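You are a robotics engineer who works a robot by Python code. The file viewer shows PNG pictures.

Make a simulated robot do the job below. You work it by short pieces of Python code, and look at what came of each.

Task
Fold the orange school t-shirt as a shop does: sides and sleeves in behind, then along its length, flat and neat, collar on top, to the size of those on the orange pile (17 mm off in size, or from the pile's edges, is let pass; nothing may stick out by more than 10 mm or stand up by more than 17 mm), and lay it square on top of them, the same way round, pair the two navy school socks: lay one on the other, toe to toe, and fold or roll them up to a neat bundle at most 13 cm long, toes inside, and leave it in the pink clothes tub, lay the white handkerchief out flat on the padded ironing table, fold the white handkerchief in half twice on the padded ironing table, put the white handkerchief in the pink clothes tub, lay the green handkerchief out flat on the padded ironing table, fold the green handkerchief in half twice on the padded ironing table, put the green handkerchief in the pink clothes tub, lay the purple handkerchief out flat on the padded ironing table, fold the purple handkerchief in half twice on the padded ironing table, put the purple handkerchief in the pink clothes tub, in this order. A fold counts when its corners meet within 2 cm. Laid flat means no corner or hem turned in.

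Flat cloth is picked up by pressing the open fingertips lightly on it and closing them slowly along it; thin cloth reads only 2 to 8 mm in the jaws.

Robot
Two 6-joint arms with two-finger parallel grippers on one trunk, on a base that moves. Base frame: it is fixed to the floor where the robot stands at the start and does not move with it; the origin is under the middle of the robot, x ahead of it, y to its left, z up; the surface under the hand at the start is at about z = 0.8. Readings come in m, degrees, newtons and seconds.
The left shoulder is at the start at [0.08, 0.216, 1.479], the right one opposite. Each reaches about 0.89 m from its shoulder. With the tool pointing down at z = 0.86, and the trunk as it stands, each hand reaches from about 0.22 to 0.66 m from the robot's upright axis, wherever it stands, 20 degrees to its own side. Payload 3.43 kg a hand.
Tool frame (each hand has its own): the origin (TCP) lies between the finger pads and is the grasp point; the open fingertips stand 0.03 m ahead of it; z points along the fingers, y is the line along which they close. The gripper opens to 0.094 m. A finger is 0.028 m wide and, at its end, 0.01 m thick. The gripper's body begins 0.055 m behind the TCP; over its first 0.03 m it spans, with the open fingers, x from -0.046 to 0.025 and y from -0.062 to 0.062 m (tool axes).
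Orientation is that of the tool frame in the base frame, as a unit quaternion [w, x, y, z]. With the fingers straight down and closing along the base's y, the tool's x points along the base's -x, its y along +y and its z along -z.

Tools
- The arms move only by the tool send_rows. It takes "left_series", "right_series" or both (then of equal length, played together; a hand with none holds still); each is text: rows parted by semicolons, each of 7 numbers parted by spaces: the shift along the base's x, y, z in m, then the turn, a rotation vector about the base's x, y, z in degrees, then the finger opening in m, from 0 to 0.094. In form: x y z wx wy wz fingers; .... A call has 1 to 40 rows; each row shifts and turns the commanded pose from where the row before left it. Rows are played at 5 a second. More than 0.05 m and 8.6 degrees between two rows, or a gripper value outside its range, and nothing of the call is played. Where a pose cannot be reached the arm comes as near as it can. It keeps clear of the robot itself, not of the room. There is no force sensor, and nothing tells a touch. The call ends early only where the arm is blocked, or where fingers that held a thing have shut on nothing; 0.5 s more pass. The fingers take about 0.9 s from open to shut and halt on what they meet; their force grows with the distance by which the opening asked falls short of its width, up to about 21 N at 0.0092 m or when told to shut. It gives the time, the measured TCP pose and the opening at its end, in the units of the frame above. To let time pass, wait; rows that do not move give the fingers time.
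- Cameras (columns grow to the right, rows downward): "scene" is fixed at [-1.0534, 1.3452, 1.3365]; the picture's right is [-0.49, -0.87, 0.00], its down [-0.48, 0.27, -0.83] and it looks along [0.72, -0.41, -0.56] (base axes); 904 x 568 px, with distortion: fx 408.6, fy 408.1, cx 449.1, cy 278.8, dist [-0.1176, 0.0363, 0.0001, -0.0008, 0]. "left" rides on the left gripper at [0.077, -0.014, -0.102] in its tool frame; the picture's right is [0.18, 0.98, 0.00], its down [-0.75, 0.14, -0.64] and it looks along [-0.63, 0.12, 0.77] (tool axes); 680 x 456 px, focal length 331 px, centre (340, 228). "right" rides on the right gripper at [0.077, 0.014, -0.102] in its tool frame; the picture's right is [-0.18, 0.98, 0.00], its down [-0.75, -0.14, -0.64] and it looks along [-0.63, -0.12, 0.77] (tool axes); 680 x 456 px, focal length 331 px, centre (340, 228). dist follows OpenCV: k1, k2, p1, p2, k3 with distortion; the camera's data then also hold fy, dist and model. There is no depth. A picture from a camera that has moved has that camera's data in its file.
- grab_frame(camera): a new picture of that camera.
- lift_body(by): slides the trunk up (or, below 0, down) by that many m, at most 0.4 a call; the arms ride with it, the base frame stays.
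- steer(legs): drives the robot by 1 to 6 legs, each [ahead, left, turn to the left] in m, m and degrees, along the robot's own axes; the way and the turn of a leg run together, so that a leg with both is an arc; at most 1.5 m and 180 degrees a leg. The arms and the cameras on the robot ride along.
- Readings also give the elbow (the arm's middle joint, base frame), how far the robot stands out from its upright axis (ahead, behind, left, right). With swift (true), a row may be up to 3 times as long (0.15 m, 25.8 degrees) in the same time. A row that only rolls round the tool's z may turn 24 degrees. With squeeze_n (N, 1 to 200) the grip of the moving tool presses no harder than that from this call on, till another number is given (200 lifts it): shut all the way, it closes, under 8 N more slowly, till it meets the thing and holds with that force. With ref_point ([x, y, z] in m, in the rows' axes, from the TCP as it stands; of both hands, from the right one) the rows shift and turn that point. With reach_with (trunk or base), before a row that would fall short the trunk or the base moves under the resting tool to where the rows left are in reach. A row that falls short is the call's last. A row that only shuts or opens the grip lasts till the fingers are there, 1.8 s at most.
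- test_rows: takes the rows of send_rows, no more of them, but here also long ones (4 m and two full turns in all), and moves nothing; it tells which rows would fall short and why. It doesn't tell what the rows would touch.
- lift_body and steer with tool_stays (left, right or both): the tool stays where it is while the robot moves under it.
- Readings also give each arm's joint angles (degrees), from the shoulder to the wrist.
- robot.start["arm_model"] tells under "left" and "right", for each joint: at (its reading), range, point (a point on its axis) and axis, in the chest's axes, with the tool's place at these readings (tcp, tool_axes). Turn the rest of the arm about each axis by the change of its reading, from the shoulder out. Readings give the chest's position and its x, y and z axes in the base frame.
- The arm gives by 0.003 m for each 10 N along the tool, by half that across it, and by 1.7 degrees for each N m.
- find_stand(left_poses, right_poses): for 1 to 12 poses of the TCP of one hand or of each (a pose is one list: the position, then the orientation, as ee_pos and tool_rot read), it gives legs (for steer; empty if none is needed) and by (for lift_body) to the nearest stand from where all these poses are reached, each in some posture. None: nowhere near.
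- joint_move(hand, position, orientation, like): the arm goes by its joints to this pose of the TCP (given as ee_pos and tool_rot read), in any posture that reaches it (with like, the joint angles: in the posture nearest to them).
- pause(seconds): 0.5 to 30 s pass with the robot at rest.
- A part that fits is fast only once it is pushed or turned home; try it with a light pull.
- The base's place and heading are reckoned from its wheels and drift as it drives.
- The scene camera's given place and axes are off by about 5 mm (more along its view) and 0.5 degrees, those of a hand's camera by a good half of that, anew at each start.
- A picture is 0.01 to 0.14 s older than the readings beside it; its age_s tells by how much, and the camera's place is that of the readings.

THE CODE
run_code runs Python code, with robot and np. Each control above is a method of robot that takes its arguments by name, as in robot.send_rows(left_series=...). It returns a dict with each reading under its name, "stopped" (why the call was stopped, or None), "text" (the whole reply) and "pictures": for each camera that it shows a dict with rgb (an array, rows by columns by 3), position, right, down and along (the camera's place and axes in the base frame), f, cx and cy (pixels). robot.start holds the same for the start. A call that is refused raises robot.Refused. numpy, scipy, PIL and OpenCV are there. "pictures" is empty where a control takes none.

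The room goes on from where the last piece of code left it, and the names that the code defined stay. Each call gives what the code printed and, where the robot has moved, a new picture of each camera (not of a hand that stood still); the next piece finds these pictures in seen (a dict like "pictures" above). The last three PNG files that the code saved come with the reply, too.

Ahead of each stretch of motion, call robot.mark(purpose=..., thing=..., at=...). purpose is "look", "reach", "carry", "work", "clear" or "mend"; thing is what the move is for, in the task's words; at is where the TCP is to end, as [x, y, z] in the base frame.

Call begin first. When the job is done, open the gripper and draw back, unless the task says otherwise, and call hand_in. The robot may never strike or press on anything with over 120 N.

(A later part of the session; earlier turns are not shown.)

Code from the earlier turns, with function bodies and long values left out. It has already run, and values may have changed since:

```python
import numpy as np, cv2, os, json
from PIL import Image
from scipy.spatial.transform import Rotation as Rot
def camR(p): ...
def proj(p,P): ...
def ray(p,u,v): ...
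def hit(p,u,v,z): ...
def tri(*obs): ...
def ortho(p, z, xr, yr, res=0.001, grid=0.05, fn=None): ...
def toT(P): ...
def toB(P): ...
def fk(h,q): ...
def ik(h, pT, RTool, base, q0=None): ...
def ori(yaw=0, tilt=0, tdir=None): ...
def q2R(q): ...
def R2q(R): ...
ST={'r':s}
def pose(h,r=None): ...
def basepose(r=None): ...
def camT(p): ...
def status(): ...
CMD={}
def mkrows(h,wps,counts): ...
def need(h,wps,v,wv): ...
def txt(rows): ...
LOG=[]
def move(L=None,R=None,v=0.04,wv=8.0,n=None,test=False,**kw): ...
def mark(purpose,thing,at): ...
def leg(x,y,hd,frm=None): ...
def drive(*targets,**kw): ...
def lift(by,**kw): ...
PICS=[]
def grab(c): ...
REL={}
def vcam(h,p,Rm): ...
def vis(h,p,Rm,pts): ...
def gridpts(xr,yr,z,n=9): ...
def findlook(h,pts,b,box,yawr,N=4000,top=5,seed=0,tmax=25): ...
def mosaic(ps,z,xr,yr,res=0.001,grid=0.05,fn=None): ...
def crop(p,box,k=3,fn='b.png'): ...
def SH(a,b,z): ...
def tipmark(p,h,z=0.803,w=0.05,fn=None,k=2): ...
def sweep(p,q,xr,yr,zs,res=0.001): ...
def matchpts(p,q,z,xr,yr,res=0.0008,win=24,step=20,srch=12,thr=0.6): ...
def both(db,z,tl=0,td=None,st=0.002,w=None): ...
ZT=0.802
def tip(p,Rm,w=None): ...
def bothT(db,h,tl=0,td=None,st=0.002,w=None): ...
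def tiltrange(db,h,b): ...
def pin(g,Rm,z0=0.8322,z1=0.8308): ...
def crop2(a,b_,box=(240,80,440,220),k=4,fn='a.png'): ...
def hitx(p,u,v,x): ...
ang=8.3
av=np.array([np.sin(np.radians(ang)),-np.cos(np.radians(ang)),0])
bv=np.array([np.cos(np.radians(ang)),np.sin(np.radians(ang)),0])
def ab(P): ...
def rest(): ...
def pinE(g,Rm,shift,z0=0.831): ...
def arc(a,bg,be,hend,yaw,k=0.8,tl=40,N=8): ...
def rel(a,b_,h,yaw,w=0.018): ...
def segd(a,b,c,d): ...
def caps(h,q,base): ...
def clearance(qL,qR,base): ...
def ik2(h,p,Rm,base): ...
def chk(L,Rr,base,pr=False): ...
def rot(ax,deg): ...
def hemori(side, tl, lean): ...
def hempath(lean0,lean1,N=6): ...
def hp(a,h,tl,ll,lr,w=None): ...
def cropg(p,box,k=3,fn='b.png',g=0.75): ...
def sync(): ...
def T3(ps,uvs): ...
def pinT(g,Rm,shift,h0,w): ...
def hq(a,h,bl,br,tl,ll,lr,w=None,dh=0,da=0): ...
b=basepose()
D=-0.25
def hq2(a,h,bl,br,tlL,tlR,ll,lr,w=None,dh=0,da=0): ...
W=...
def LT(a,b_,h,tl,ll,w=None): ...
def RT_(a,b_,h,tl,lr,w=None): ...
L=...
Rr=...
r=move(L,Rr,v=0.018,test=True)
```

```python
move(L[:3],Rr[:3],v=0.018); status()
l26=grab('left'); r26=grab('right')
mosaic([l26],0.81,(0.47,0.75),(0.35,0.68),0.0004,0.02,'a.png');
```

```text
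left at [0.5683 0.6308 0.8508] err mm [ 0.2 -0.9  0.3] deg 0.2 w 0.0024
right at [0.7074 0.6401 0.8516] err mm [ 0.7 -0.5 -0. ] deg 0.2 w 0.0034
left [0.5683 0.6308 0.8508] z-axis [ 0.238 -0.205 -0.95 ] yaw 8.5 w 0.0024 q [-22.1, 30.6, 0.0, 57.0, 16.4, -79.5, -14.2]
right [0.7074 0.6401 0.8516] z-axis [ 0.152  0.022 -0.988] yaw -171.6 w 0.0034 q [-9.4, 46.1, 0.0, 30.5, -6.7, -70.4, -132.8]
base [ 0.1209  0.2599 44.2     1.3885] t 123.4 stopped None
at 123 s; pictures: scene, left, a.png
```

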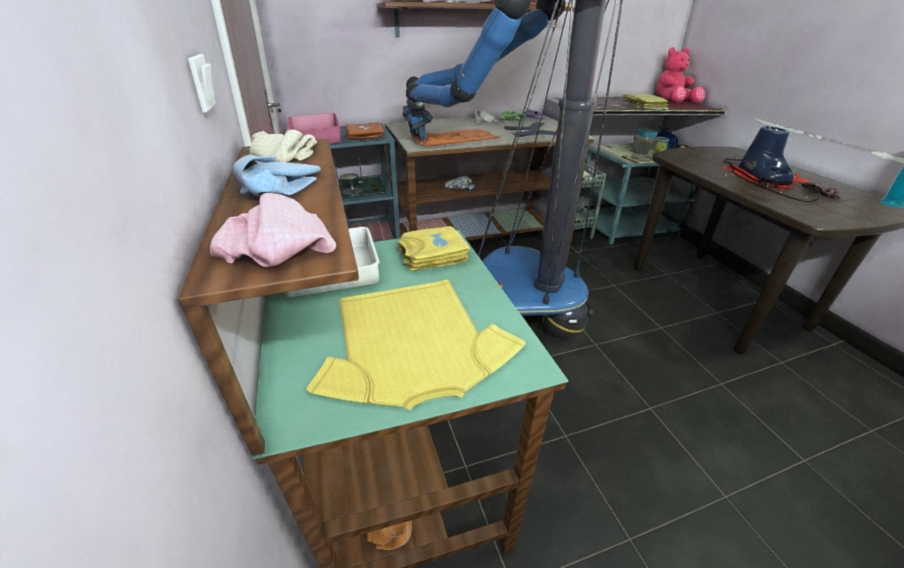

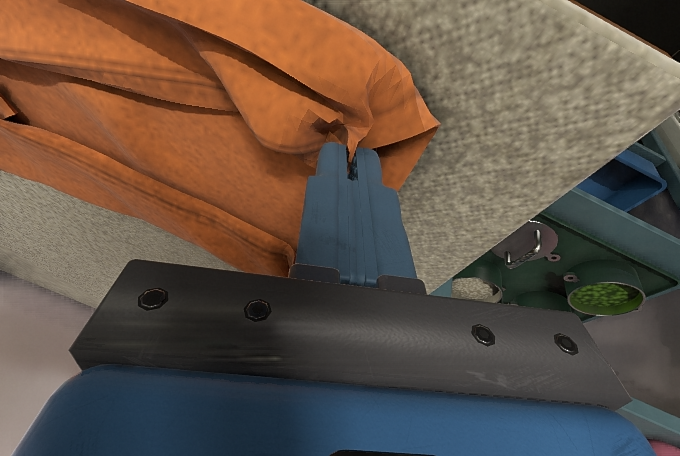

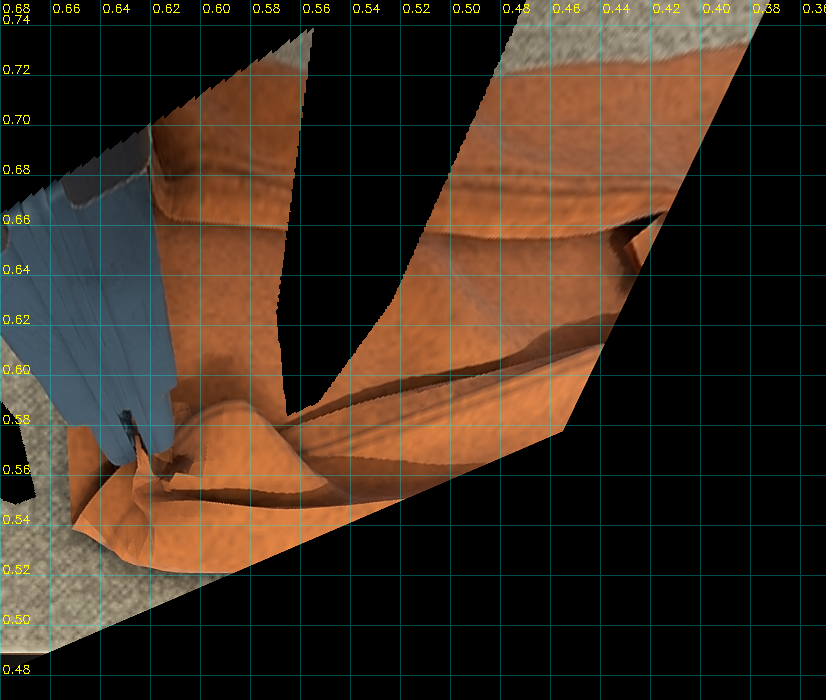

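```python
L[3]=LT(0.010,-0.025,0.02,-14,12,0.016)
move(L[3:],Rr[3:],v=0.018,n=[3,1,1]); status()
l27=grab('left'); r27=grab('right')
def maskw(h,w):
    # gripper mask for opening w
    m=np.ones((456,680),np.uint8); A,Rc=REL[h]
    c=dict(position=A,right=Rc[0],down=Rc[1],along=Rc[2],f=330.9,cx=340,cy=228)
    for sg in(-1,1):
        pts=[(x,sg*(w/2+y),z) for x in(-.015,.015) for y,z in((0,.031),(.012,.031),(.018,0.01),(-0.001,0.01),(.024,-.05),(-0.001,-.05))]
        cv2.fillConvexPoly(m,cv2.convexHull(proj(c,np.array(pts)).astype(np.int32)),0)
    body=np.array([(0,456),(45,400),(75,325),(100,296),(560,250),(602,238),(656,325),(630,375),(680,440),(680,456)])
    if h=='left': body[:,0]=679-body[:,0]
    cv2.fillPoly(m,[body],0); return m
def grab(c):
    r=robot.grab_frame(camera=c); p=camT(r['pictures'][c]); p['name']=c; PICS.append(p)
    if c!='scene': p['mask']=maskw(c,ST['r'][c+'_width'])
    return p
l27=grab('left'); r27=grab('right')
A=mosaic([l27],0.81,(0.47,0.78),(0.3,0.68),0.0005,0.02);B=mosaic([r27],0.81,(0.47,0.78),(0.3,0.68),0.0005,0.02)
Image.fromarray(np.hstack([A,B])).save('a.png')
```

```text
left at [0.528  0.611  0.9421] err mm [-0.5 -1.6  0.3] deg 0.1 w 0.0595
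right at [0.6997 0.6272 0.9422] err mm [ 0.5 -0.3  0.3] deg 0.3 w 0.0605
left [0.528  0.611  0.9421] z-axis [ 0.103  0.015 -0.995] yaw 8.4 w 0.0595 q [-28.3, 25.1, 0.0, 84.2, 0.8, -103.3, -7.4]
right [0.6997 0.6272 0.9422] z-axis [ 0.067  0.012 -0.998] yaw -171.5 w 0.0605 q [-7.9, 41.0, 0.0, 57.0, -2.6, -95.1, -136.5]
base [ 0.1206  0.2595 44.2     1.3885] t 125.9 stopped None
at 126 s; pictures: scene, right, left, a.png
```

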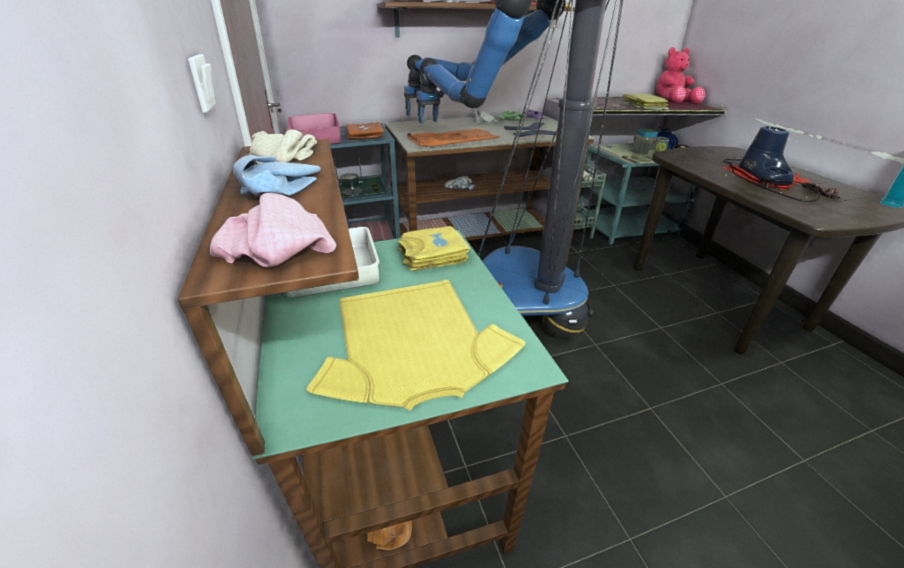

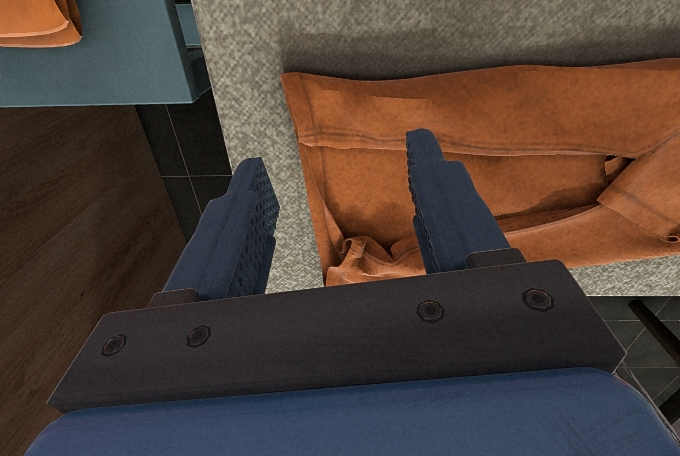

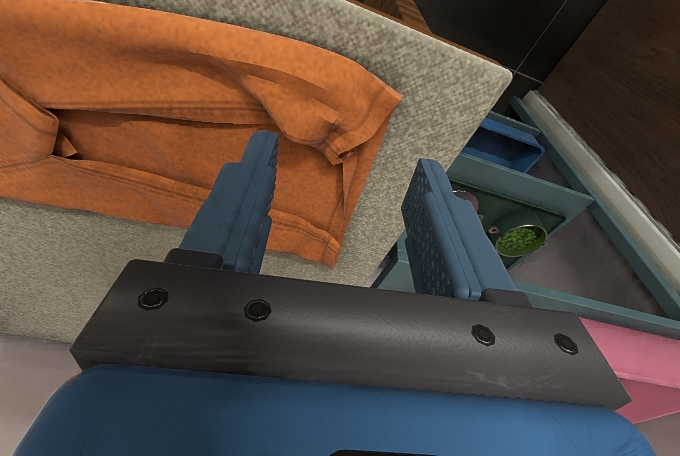

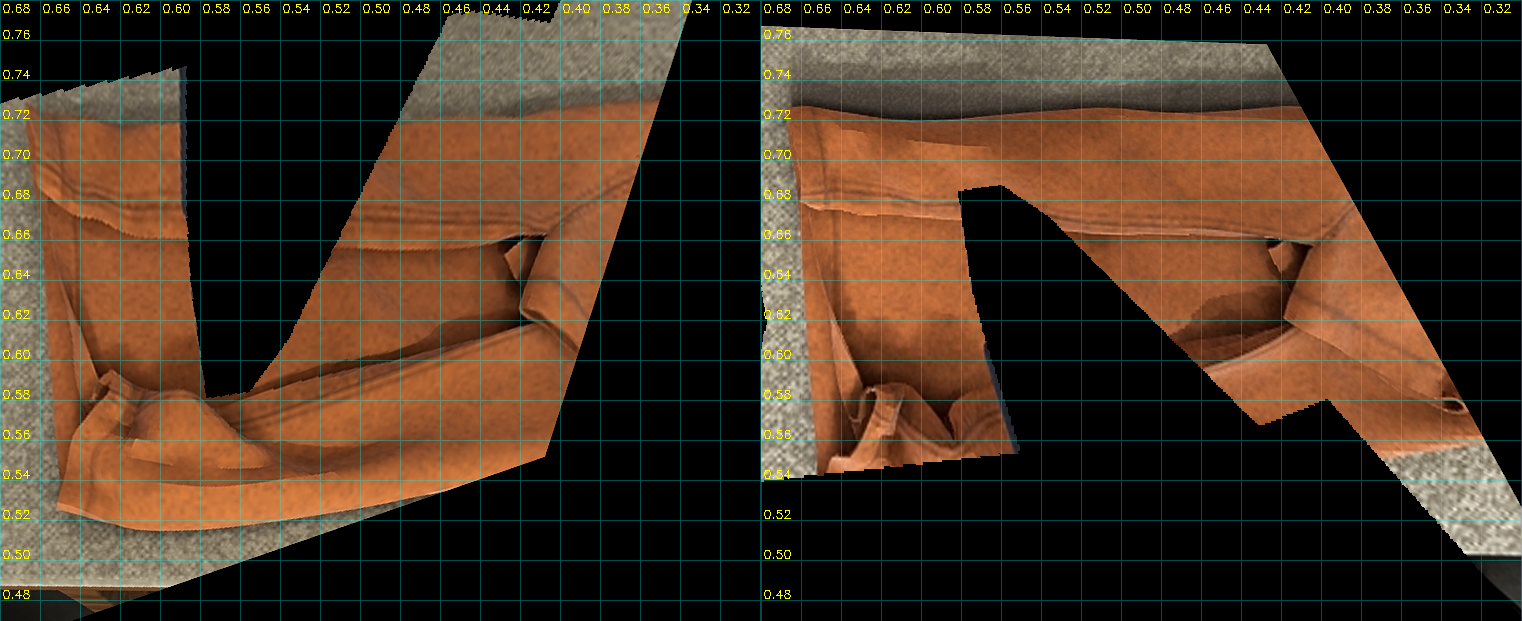

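```python
cropg(l27,(170,20,420,210),5,'a.png',0.7); cropg(r27,(290,180,450,295),7,'b.png',0.7)
```

```text
at 126 s; pictures: a.png, b.png
```

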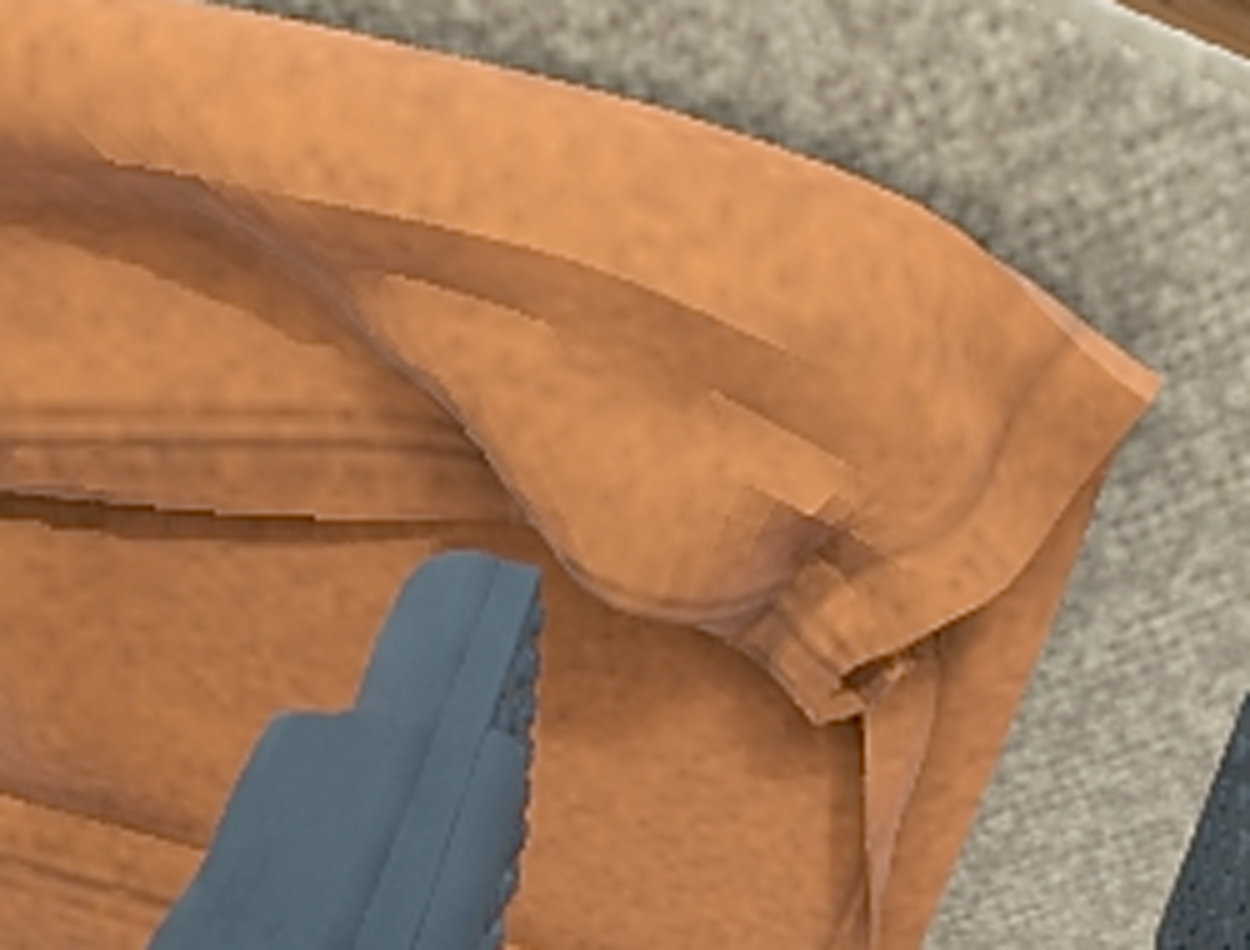

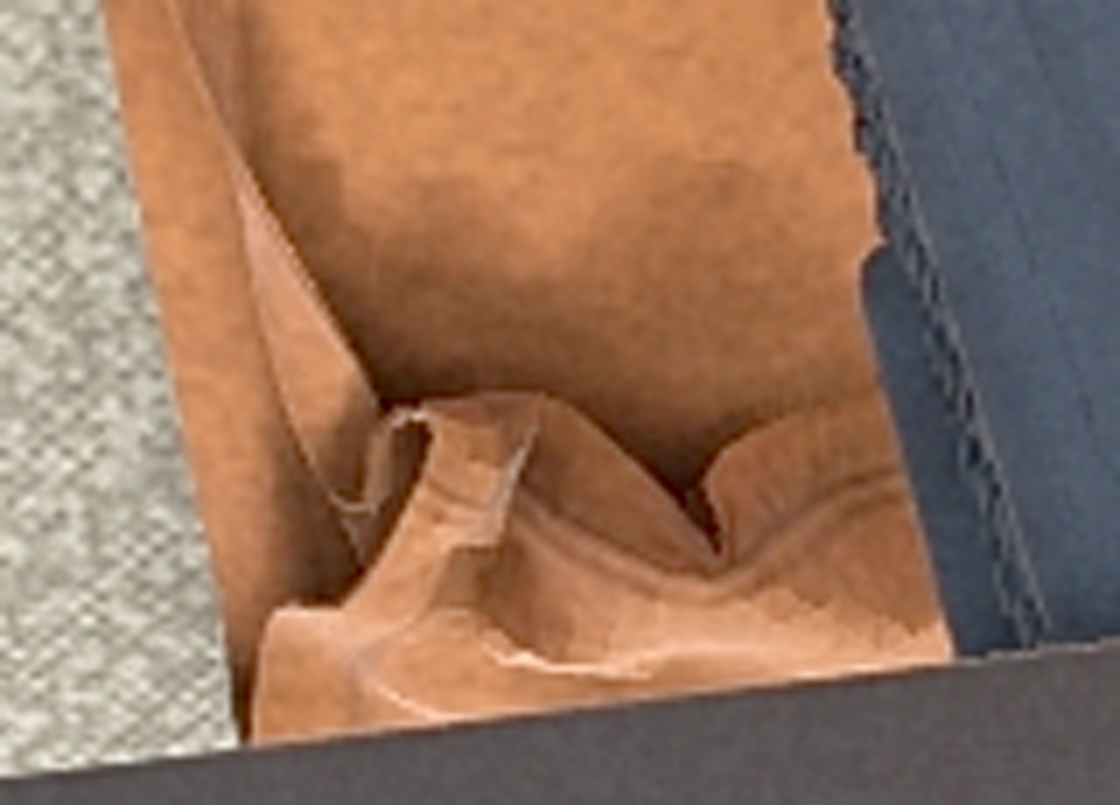

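```python
for nm,a,b_ in[('near seam corner',(334,163.5),(349,238.5)),('junction',(338,157),(351,243)),('kink',(270,112),(392,258)),('far seam corner',(340,240),(298,142)),('far fold corner',(335,268),(281,75))]:
    X,e=tri((l27,*a),(r27,*b_)); print(nm,ab(X),np.abs(e).max())
print(ab(hit(l27,402,97,0.81)),ab(hit(l27,355,62,0.812)),ab(hit(l27,230,22,0.812)),ab(hit(l27,385,135,0.804)),ab(hit(r27,320,270,0.804)))
print([ab(hit(r27,u,v,0.811)) for u,v in[(330,147),(400,150),(500,155),(600,154)]])
print([ab(hit(r27,u,v,0.812)) for u,v in[(330,76),(400,79),(500,66),(600,66),(670,58)]])
```

```text
near seam corner [ 0.0175 -0.0102  0.8158] 0.2
junction [ 0.0169 -0.0164  0.815 ] 1.6
kink [ 0.061  -0.0427  0.8141] 11.7
far seam corner [-0.0051  0.0827  0.8108] 0.8
far fold corner [-0.0064  0.1295  0.8101] 1.7
[-0.0194 -0.0693  0.81  ] [ 0.0175 -0.0861  0.812 ] [ 0.0947 -0.0939  0.812 ] [-0.0175 -0.0358  0.804 ] [-0.0195 -0.0541  0.804 ]
[array([0.0171, 0.0747, 0.811 ]), array([0.0686, 0.0631, 0.811 ]), array([0.1429, 0.0458, 0.811 ]), array([0.2166, 0.0335, 0.811 ])]
[array([0.027 , 0.1235, 0.812 ]), array([0.0723, 0.1134, 0.812 ]), array([0.1364, 0.1098, 0.812 ]), array([0.1995, 0.0983, 0.812 ]), array([0.2415, 0.0954, 0.812 ])]
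at 126 s; pictures: none, as the robot has not moved
```

```python
sync()
L=[LT(0.022,-0.02,0.045,0,8,0.044),LT(0.022,-0.016,0.007,0,6,0.044),LT(0.028,-0.016,0.007,0,6,0.0),LT(0.028,-0.016,0.007,0,6,0.0)]
Rr=[RT_(0.04,0.125,0.11,0,-4,0.05)]*4
print(chk(L,Rr,basepose()))
mark('mend','orange school t-shirt',L[1][0])
move(L,Rr,v=0.02,n=[1,3,5,1]); status()
l28=grab('left'); r28=grab('right'); cropg(l28,(200,40,460,220),4,'a.png',0.7)
```

```text
[(0, 0, 51), (0, 0, 63), (0, 0, 63), (0, 0, 63)]
left at [0.583  0.6127 0.8387] err mm [-0.1  0.2 -0.1] deg 0.3 w 0.0046
right at [0.7253 0.6222 0.9411] err mm [-0.1  1.  -0.8] deg 0.4 w 0.0502
left [0.583  0.6127 0.8387] z-axis [ 0.104  0.019 -0.994] yaw 8.2 w 0.0046 q [-29.8, 35.6, 0.0, 47.9, 0.4, -77.4, -6.5]
right [0.7253 0.6222 0.9411] z-axis [ 0.074  0.007 -0.997] yaw -172.0 w 0.0502 q [-5.9, 43.7, 0.0, 51.7, -3.0, -92.5, -138.0]
base [ 0.1206  0.26   44.2     1.3885] t 128.7 stopped None
at 129 s; pictures: scene, right, left, a.png
```

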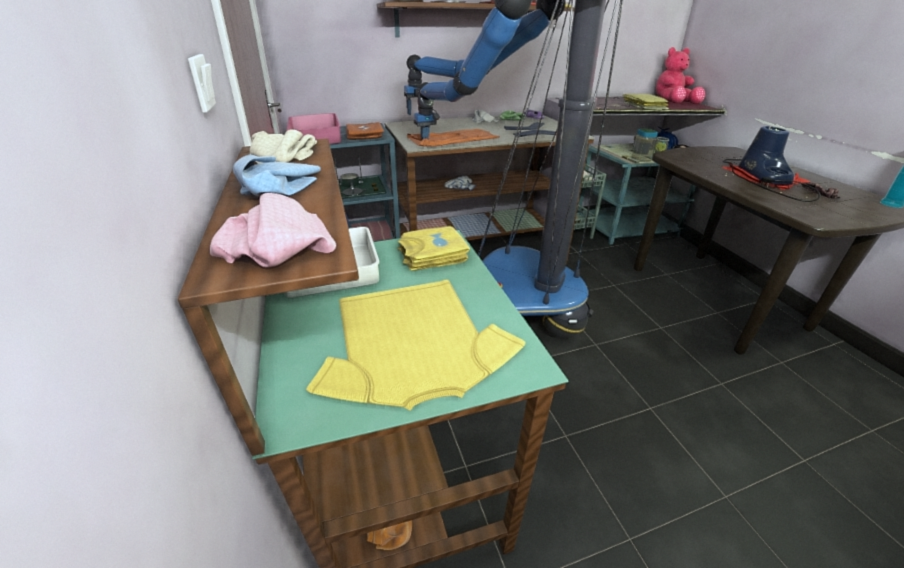

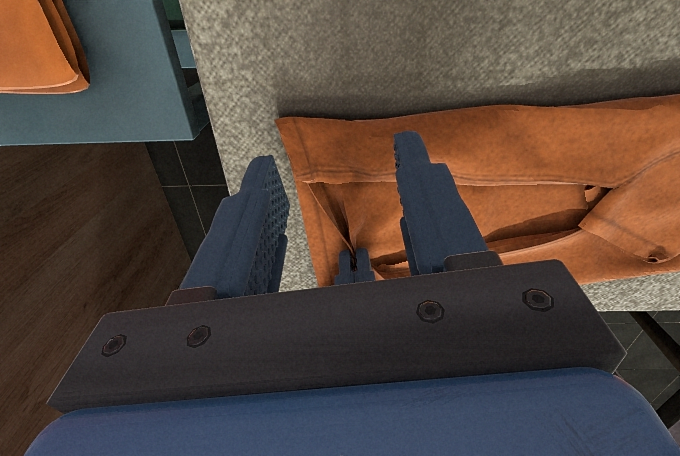

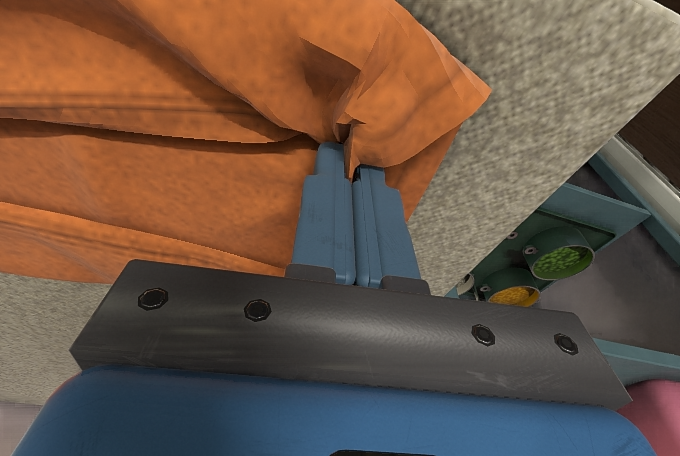

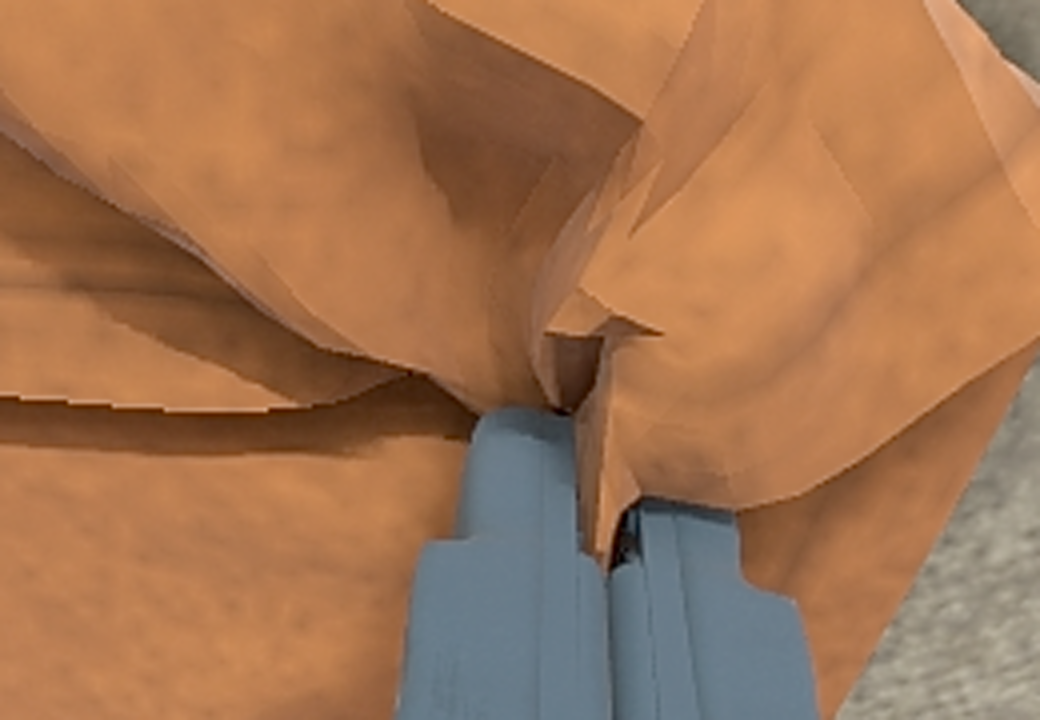

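```python
L=[LT(0.016,-0.012,0.03,-12,6),LT(0.002,-0.006,0.026,-25,6)]
move(L,None,v=0.012); status()
l28=grab('left'); r28=grab('right'); cropg(l28,(100,0,500,260),3,'a.png',0.7);cropg(r28,(260,100,600,300),3,'b.png',0.7)
```

```text
left at [0.5874 0.653  0.8552] err mm [-0.   0.8  0.2] deg 0.4 w 0.0045
left [0.5874 0.653  0.8552] z-axis [ 0.164 -0.398 -0.903] yaw 8.0 w 0.0045 q [-17.7, 52.6, 0.0, 14.7, 26.9, -71.3, -27.0]
right [0.7259 0.6222 0.9405] z-axis [ 0.074  0.007 -0.997] yaw -172.0 w 0.0502 q [-5.9, 43.7, 0.0, 51.7, -3.0, -92.5, -138.0]
base [ 0.1215  0.2602 44.2     1.3885] t 130.2 stopped None
at 130 s; pictures: scene, left, a.png, b.png
```

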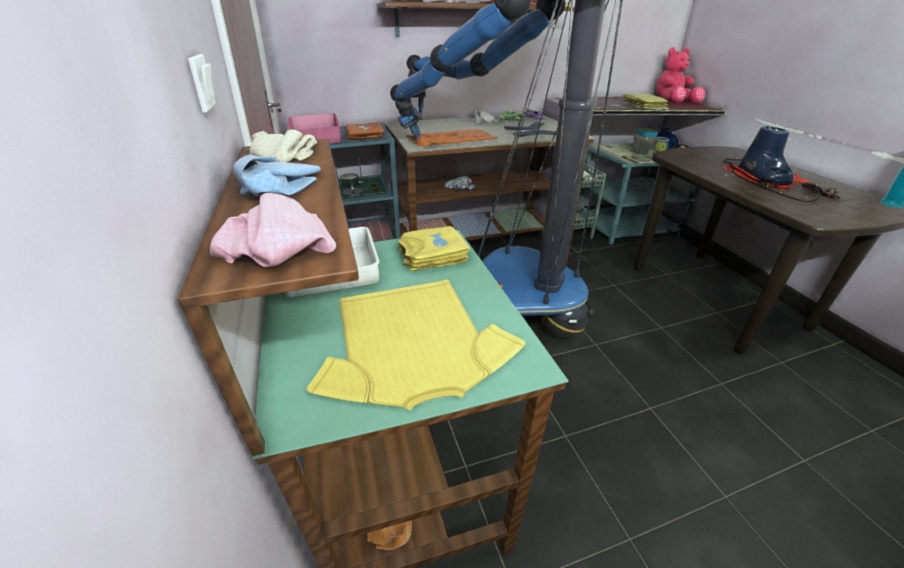

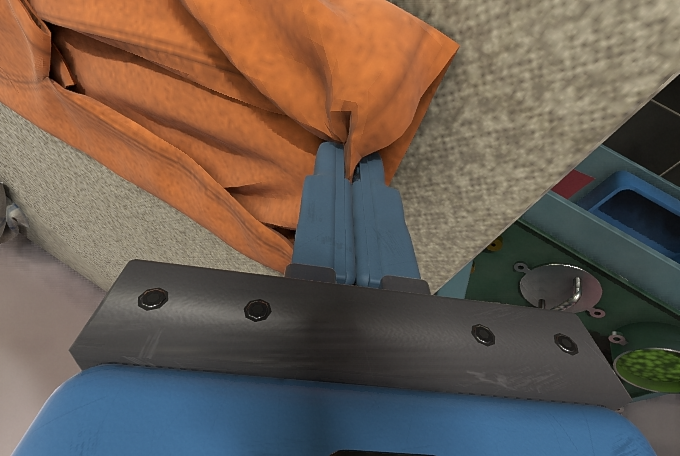

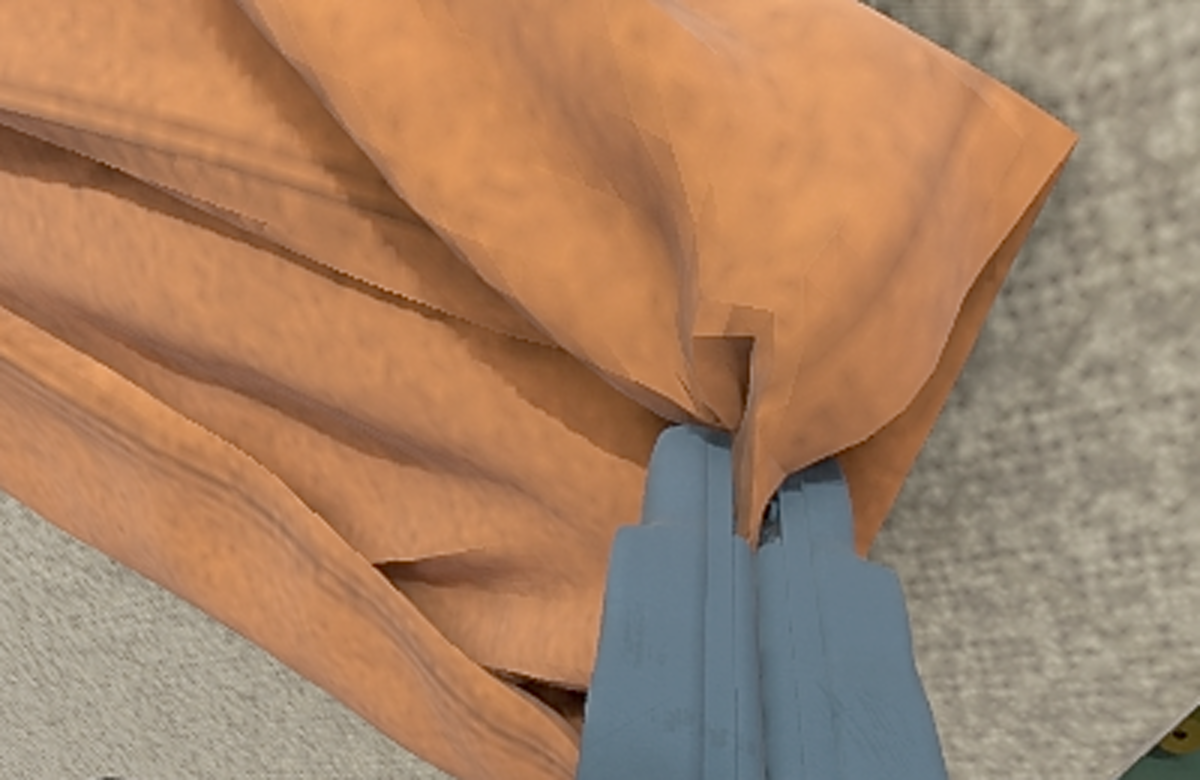

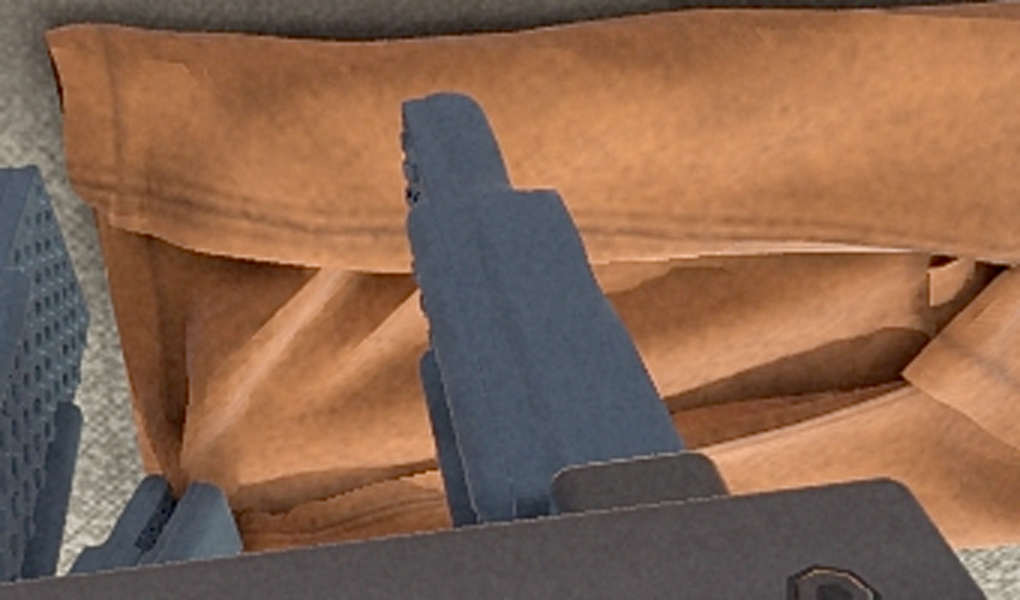

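```python
L=[LT(0.004,-0.008,0.016,-25,6),LT(0.003,-0.008,0.017,-25,6,0.016),LT(-0.008,-0.012,0.04,-20,6,0.03),LT(0.03,-0.07,0.11,0,6,0.07)]
move(L,None,v=0.02,n=[1,3,1,1]); status()
l29=grab('left'); r29=grab('right'); cropg(l29,(130,10,450,290),3.5,'a.png',0.7);cropg(r29,(260,100,600,300),3,'b.png',0.7)
```

```text
left at [0.5868 0.6523 0.8554] err mm [ 56.9  49.6 -86.4] deg 24.7 w 0.0045
left [0.5868 0.6523 0.8554] z-axis [ 0.163 -0.396 -0.904] yaw 8.0 w 0.0045 q [-17.8, 52.5, 0.0, 14.8, 26.8, -71.4, -26.8]
right [0.7253 0.6221 0.9411] z-axis [ 0.074  0.007 -0.997] yaw -172.0 w 0.0502 q [-5.9, 43.7, 0.0, 51.7, -3.0, -92.5, -138.0]
base [ 0.1207  0.2598 44.2     1.3885] t 130.6 stopped None
at 131 s; pictures: scene, a.png, b.png
```

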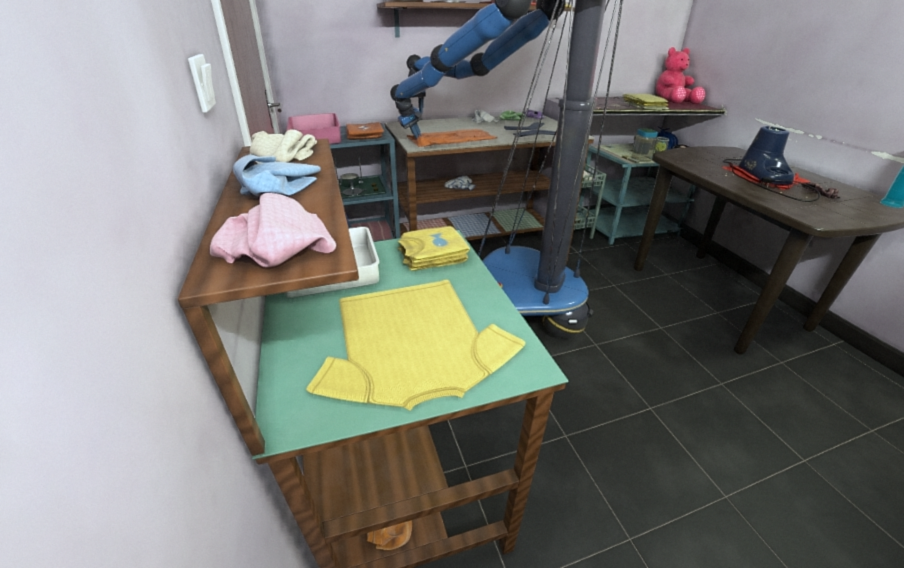

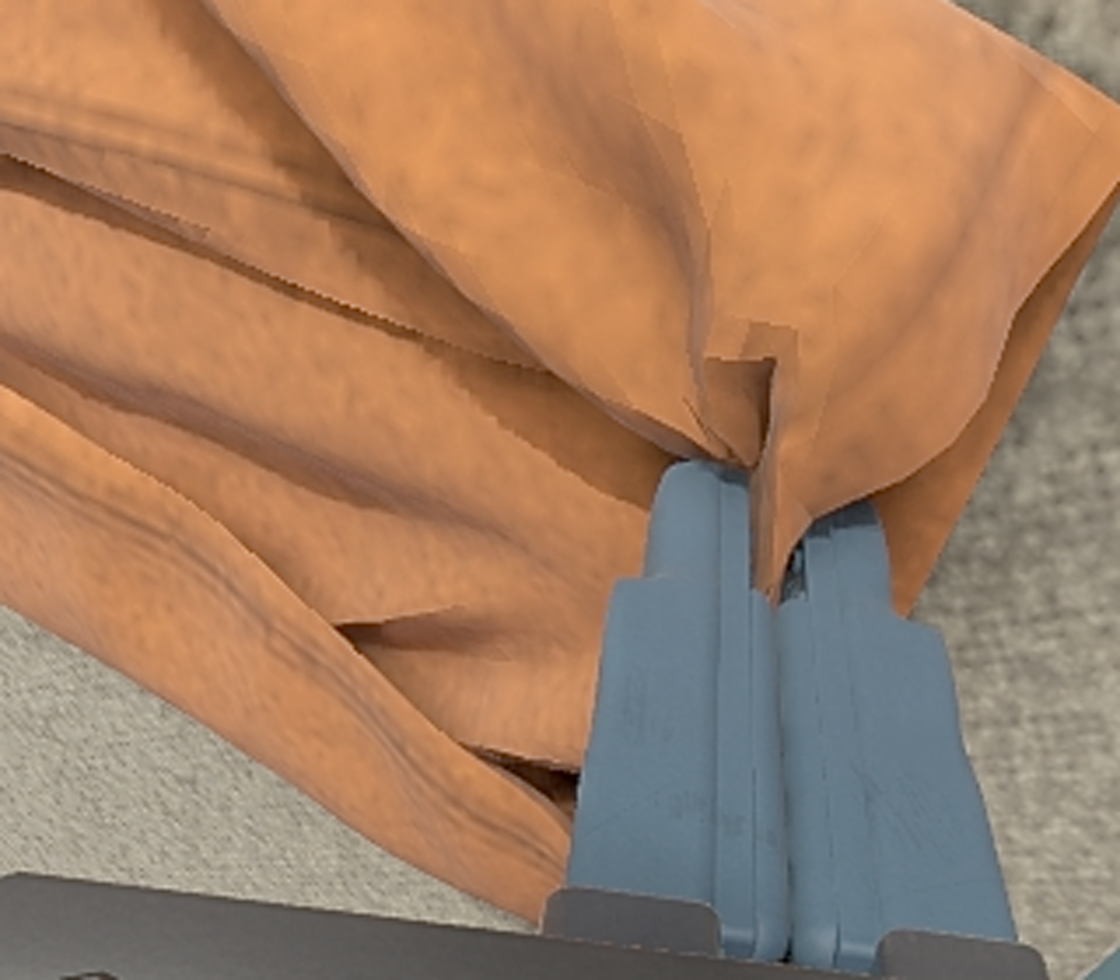

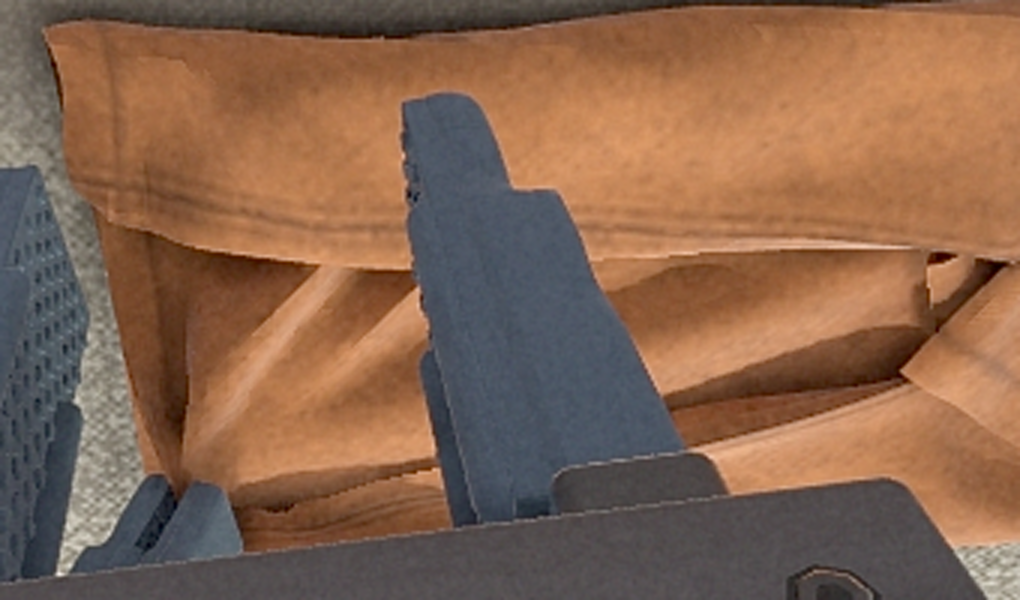

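```python
print(LOG[-1][:300])
class Short(Exception): pass
def move(L=None,R=None,v=0.04,wv=8.0,n=None,test=False,force=False,quiet=False,**kw):
    W={h:w for h,w in(('left',L),('right',R)) if w is not None}
    cnt=np.max([need(h,w,v,wv) for h,w in W.items()],axis=0)
    if n is not None: cnt=np.maximum(cnt,n)
    rr={h:mkrows(h,w,cnt) for h,w in W.items()}
    N=int(cnt.sum())
    tr=rr if N<=40 else {h:mkrows(h,w,np.maximum(1,(cnt*(40-len(cnt))/N).astype(int))) for h,w in W.items()}
    t=robot.test_rows(**{h+'_series':txt(tr[h][0]) for h in W})
    ok='every row is in reach' in t['text']
    if test or not ok: print(N,'rows',list(map(int,cnt)),t['text'][:900])
    if test: return ok
    if not ok and not force: raise Short()
    k=int(np.ceil(N/40)); sz=int(np.ceil(N/k))
    for i in range(0,N,sz):
        r=robot.send_rows(**{h+'_series':txt(rr[h][0][i:i+sz]) for h in W},**kw)
        ST['r']=r; LOG.append(r['text'])
        for h in W: CMD[h]=(CMD[h][0],CMD[h][1],rr[h][0][min(i+sz,N)-1][6])
        if r['stopped'] or not r['text'].startswith('clock'):
            print('NOTE',r['stopped'],r['text'].split('clock')[0])
            if r['stopped'] or 'short' in r['text']: sync(); raise Short()
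    bad=False
    for h in W:
        CMD[h]=rr[h][1]; p,Rm,w=pose(h); e=(p-CMD[h][0])*1000
        if not quiet: print(h,'tip',p+0.03*Rm[:,2],'err mm',e.round(1),'deg %.1f'%np.degrees(Rot.from_matrix(Rm@CMD[h][1].T).magnitude()),'w %.4f'%w,'t',r['clock'])
        bad|=np.linalg.norm(e)>15
    if bad: print(r['text'][-400:]); sync(); raise Short()
    return r
CMD['left']=(None,None,0.0); sync()
L=[LT(0.004,-0.008,0.016,-15,8),LT(0.003,-0.008,0.017,-15,8,0.016),LT(-0.006,-0.014,0.04,-14,8,0.03),LT(0.03,-0.07,0.11,0,6,0.07)]
move(L,None,v=0.02,n=[1,3,1,1])
l29=grab('left'); r29=grab('right'); cropg(l29,(130,10,450,290),3.5,'a.png',0.7);cropg(r29,(260,100,600,300),3,'b.png',0.7)
```

```text
clock: 130.6
left_ee_pos: [0.7132, 0.5111, 0.8554]
left_tool_rot: [0.044, 0.026, 0.975, -0.215]
left_width: 0.0045
left_joint angles: [-17.8, 52.5, 0.0, 14.8, 26.8, -71.4, -26.8]
left_elbow: [0.428, 0.529, 1.198]
left hand out of reach, approached as far as the arm can: row 1 (row 1: the arm is stre
left tip [0.5331 0.6036 0.9118] err mm [ 0.   0.3 -0.2] deg 0.1 w 0.0698 t 133.8
at 134 s; pictures: scene, left, a.png, b.png
```

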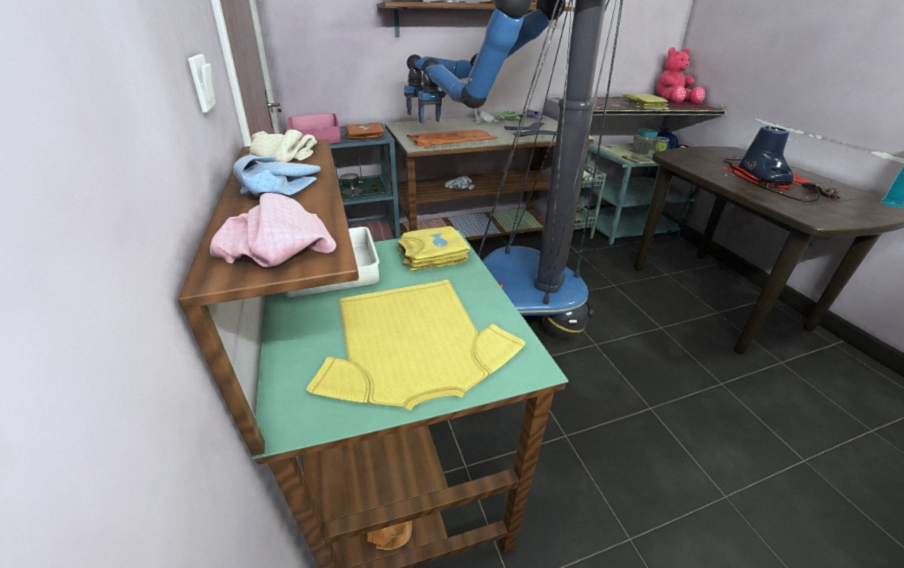

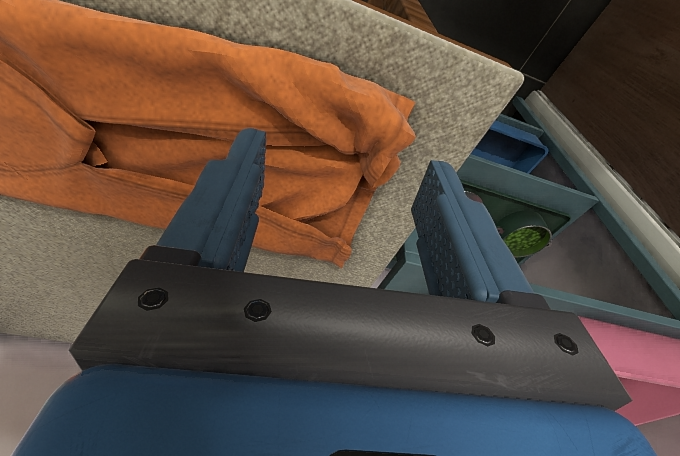

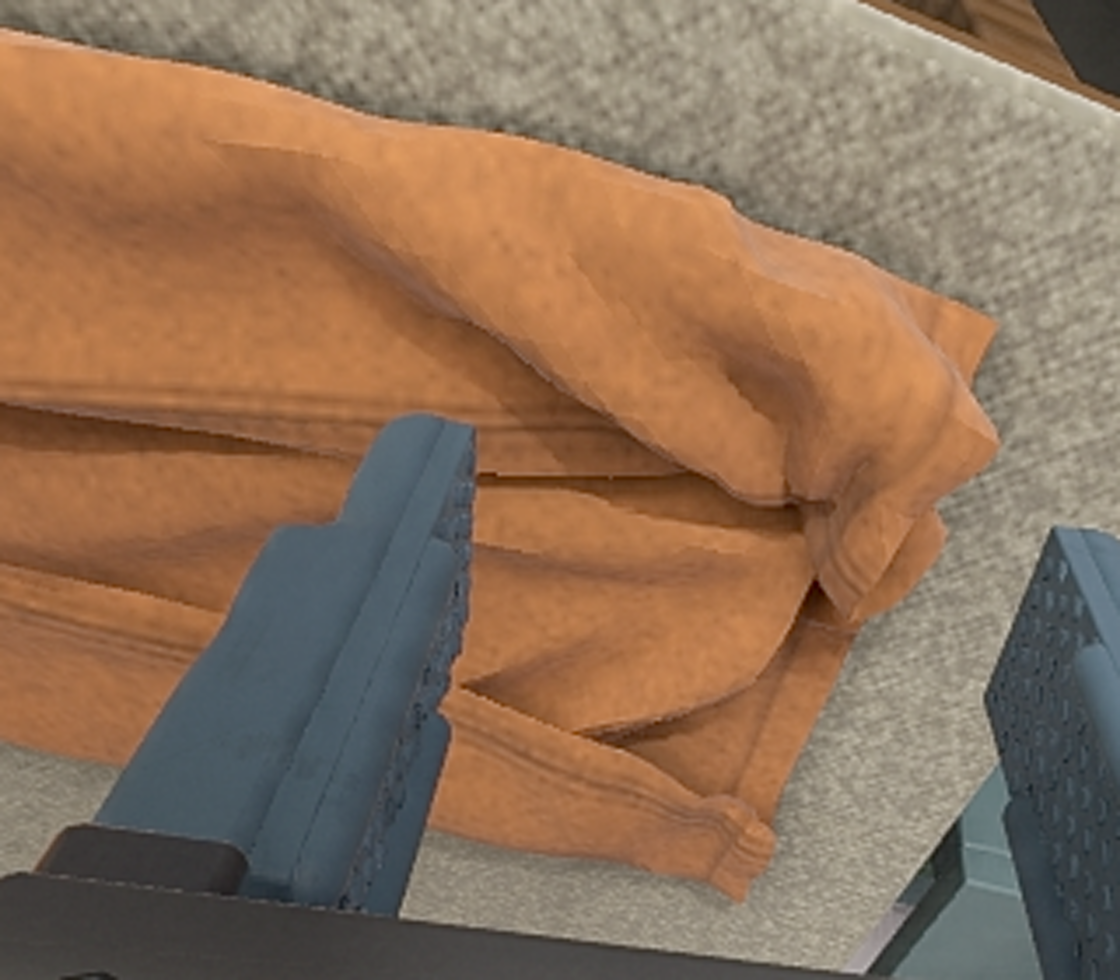

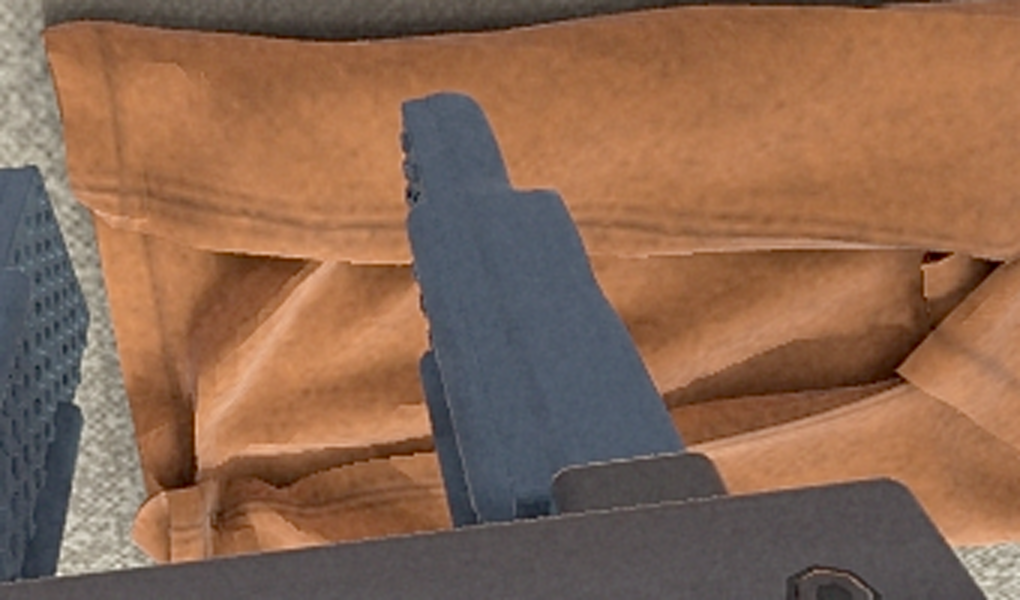

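```python
def bori(side,tl=0,lean=0):
    # closing along b. left camera at the hem side (side=-1); tl: tips toward +b; lean: tips toward +a
    return rot(bv,-lean)@ori(ang-90 if side<0 else ang+90,tl,ang)
L=[tip(SH(-0.005,-0.03,ZT+0.085),bori(-1),0.07)]
print(chk(L,[CMD['right']],basepose(),1))
move(L,None,v=0.03)
l30=grab('left'); cropg(l30,(200,40,560,290),3.5,'a.png',0.7)
```

```text
[ -26.   37.    0.   60.    0.  -97. -100.] [  -6.   44.    0.   51.   -3.  -92. -138.] (0, 0, 26)
[(0, 0, 26)]
left tip [0.5678 0.6431 0.8866] err mm [ 0.3 -0.5 -0.4] deg 0.3 w 0.0698 t 136.9
at 137 s; pictures: scene, left, a.png
```

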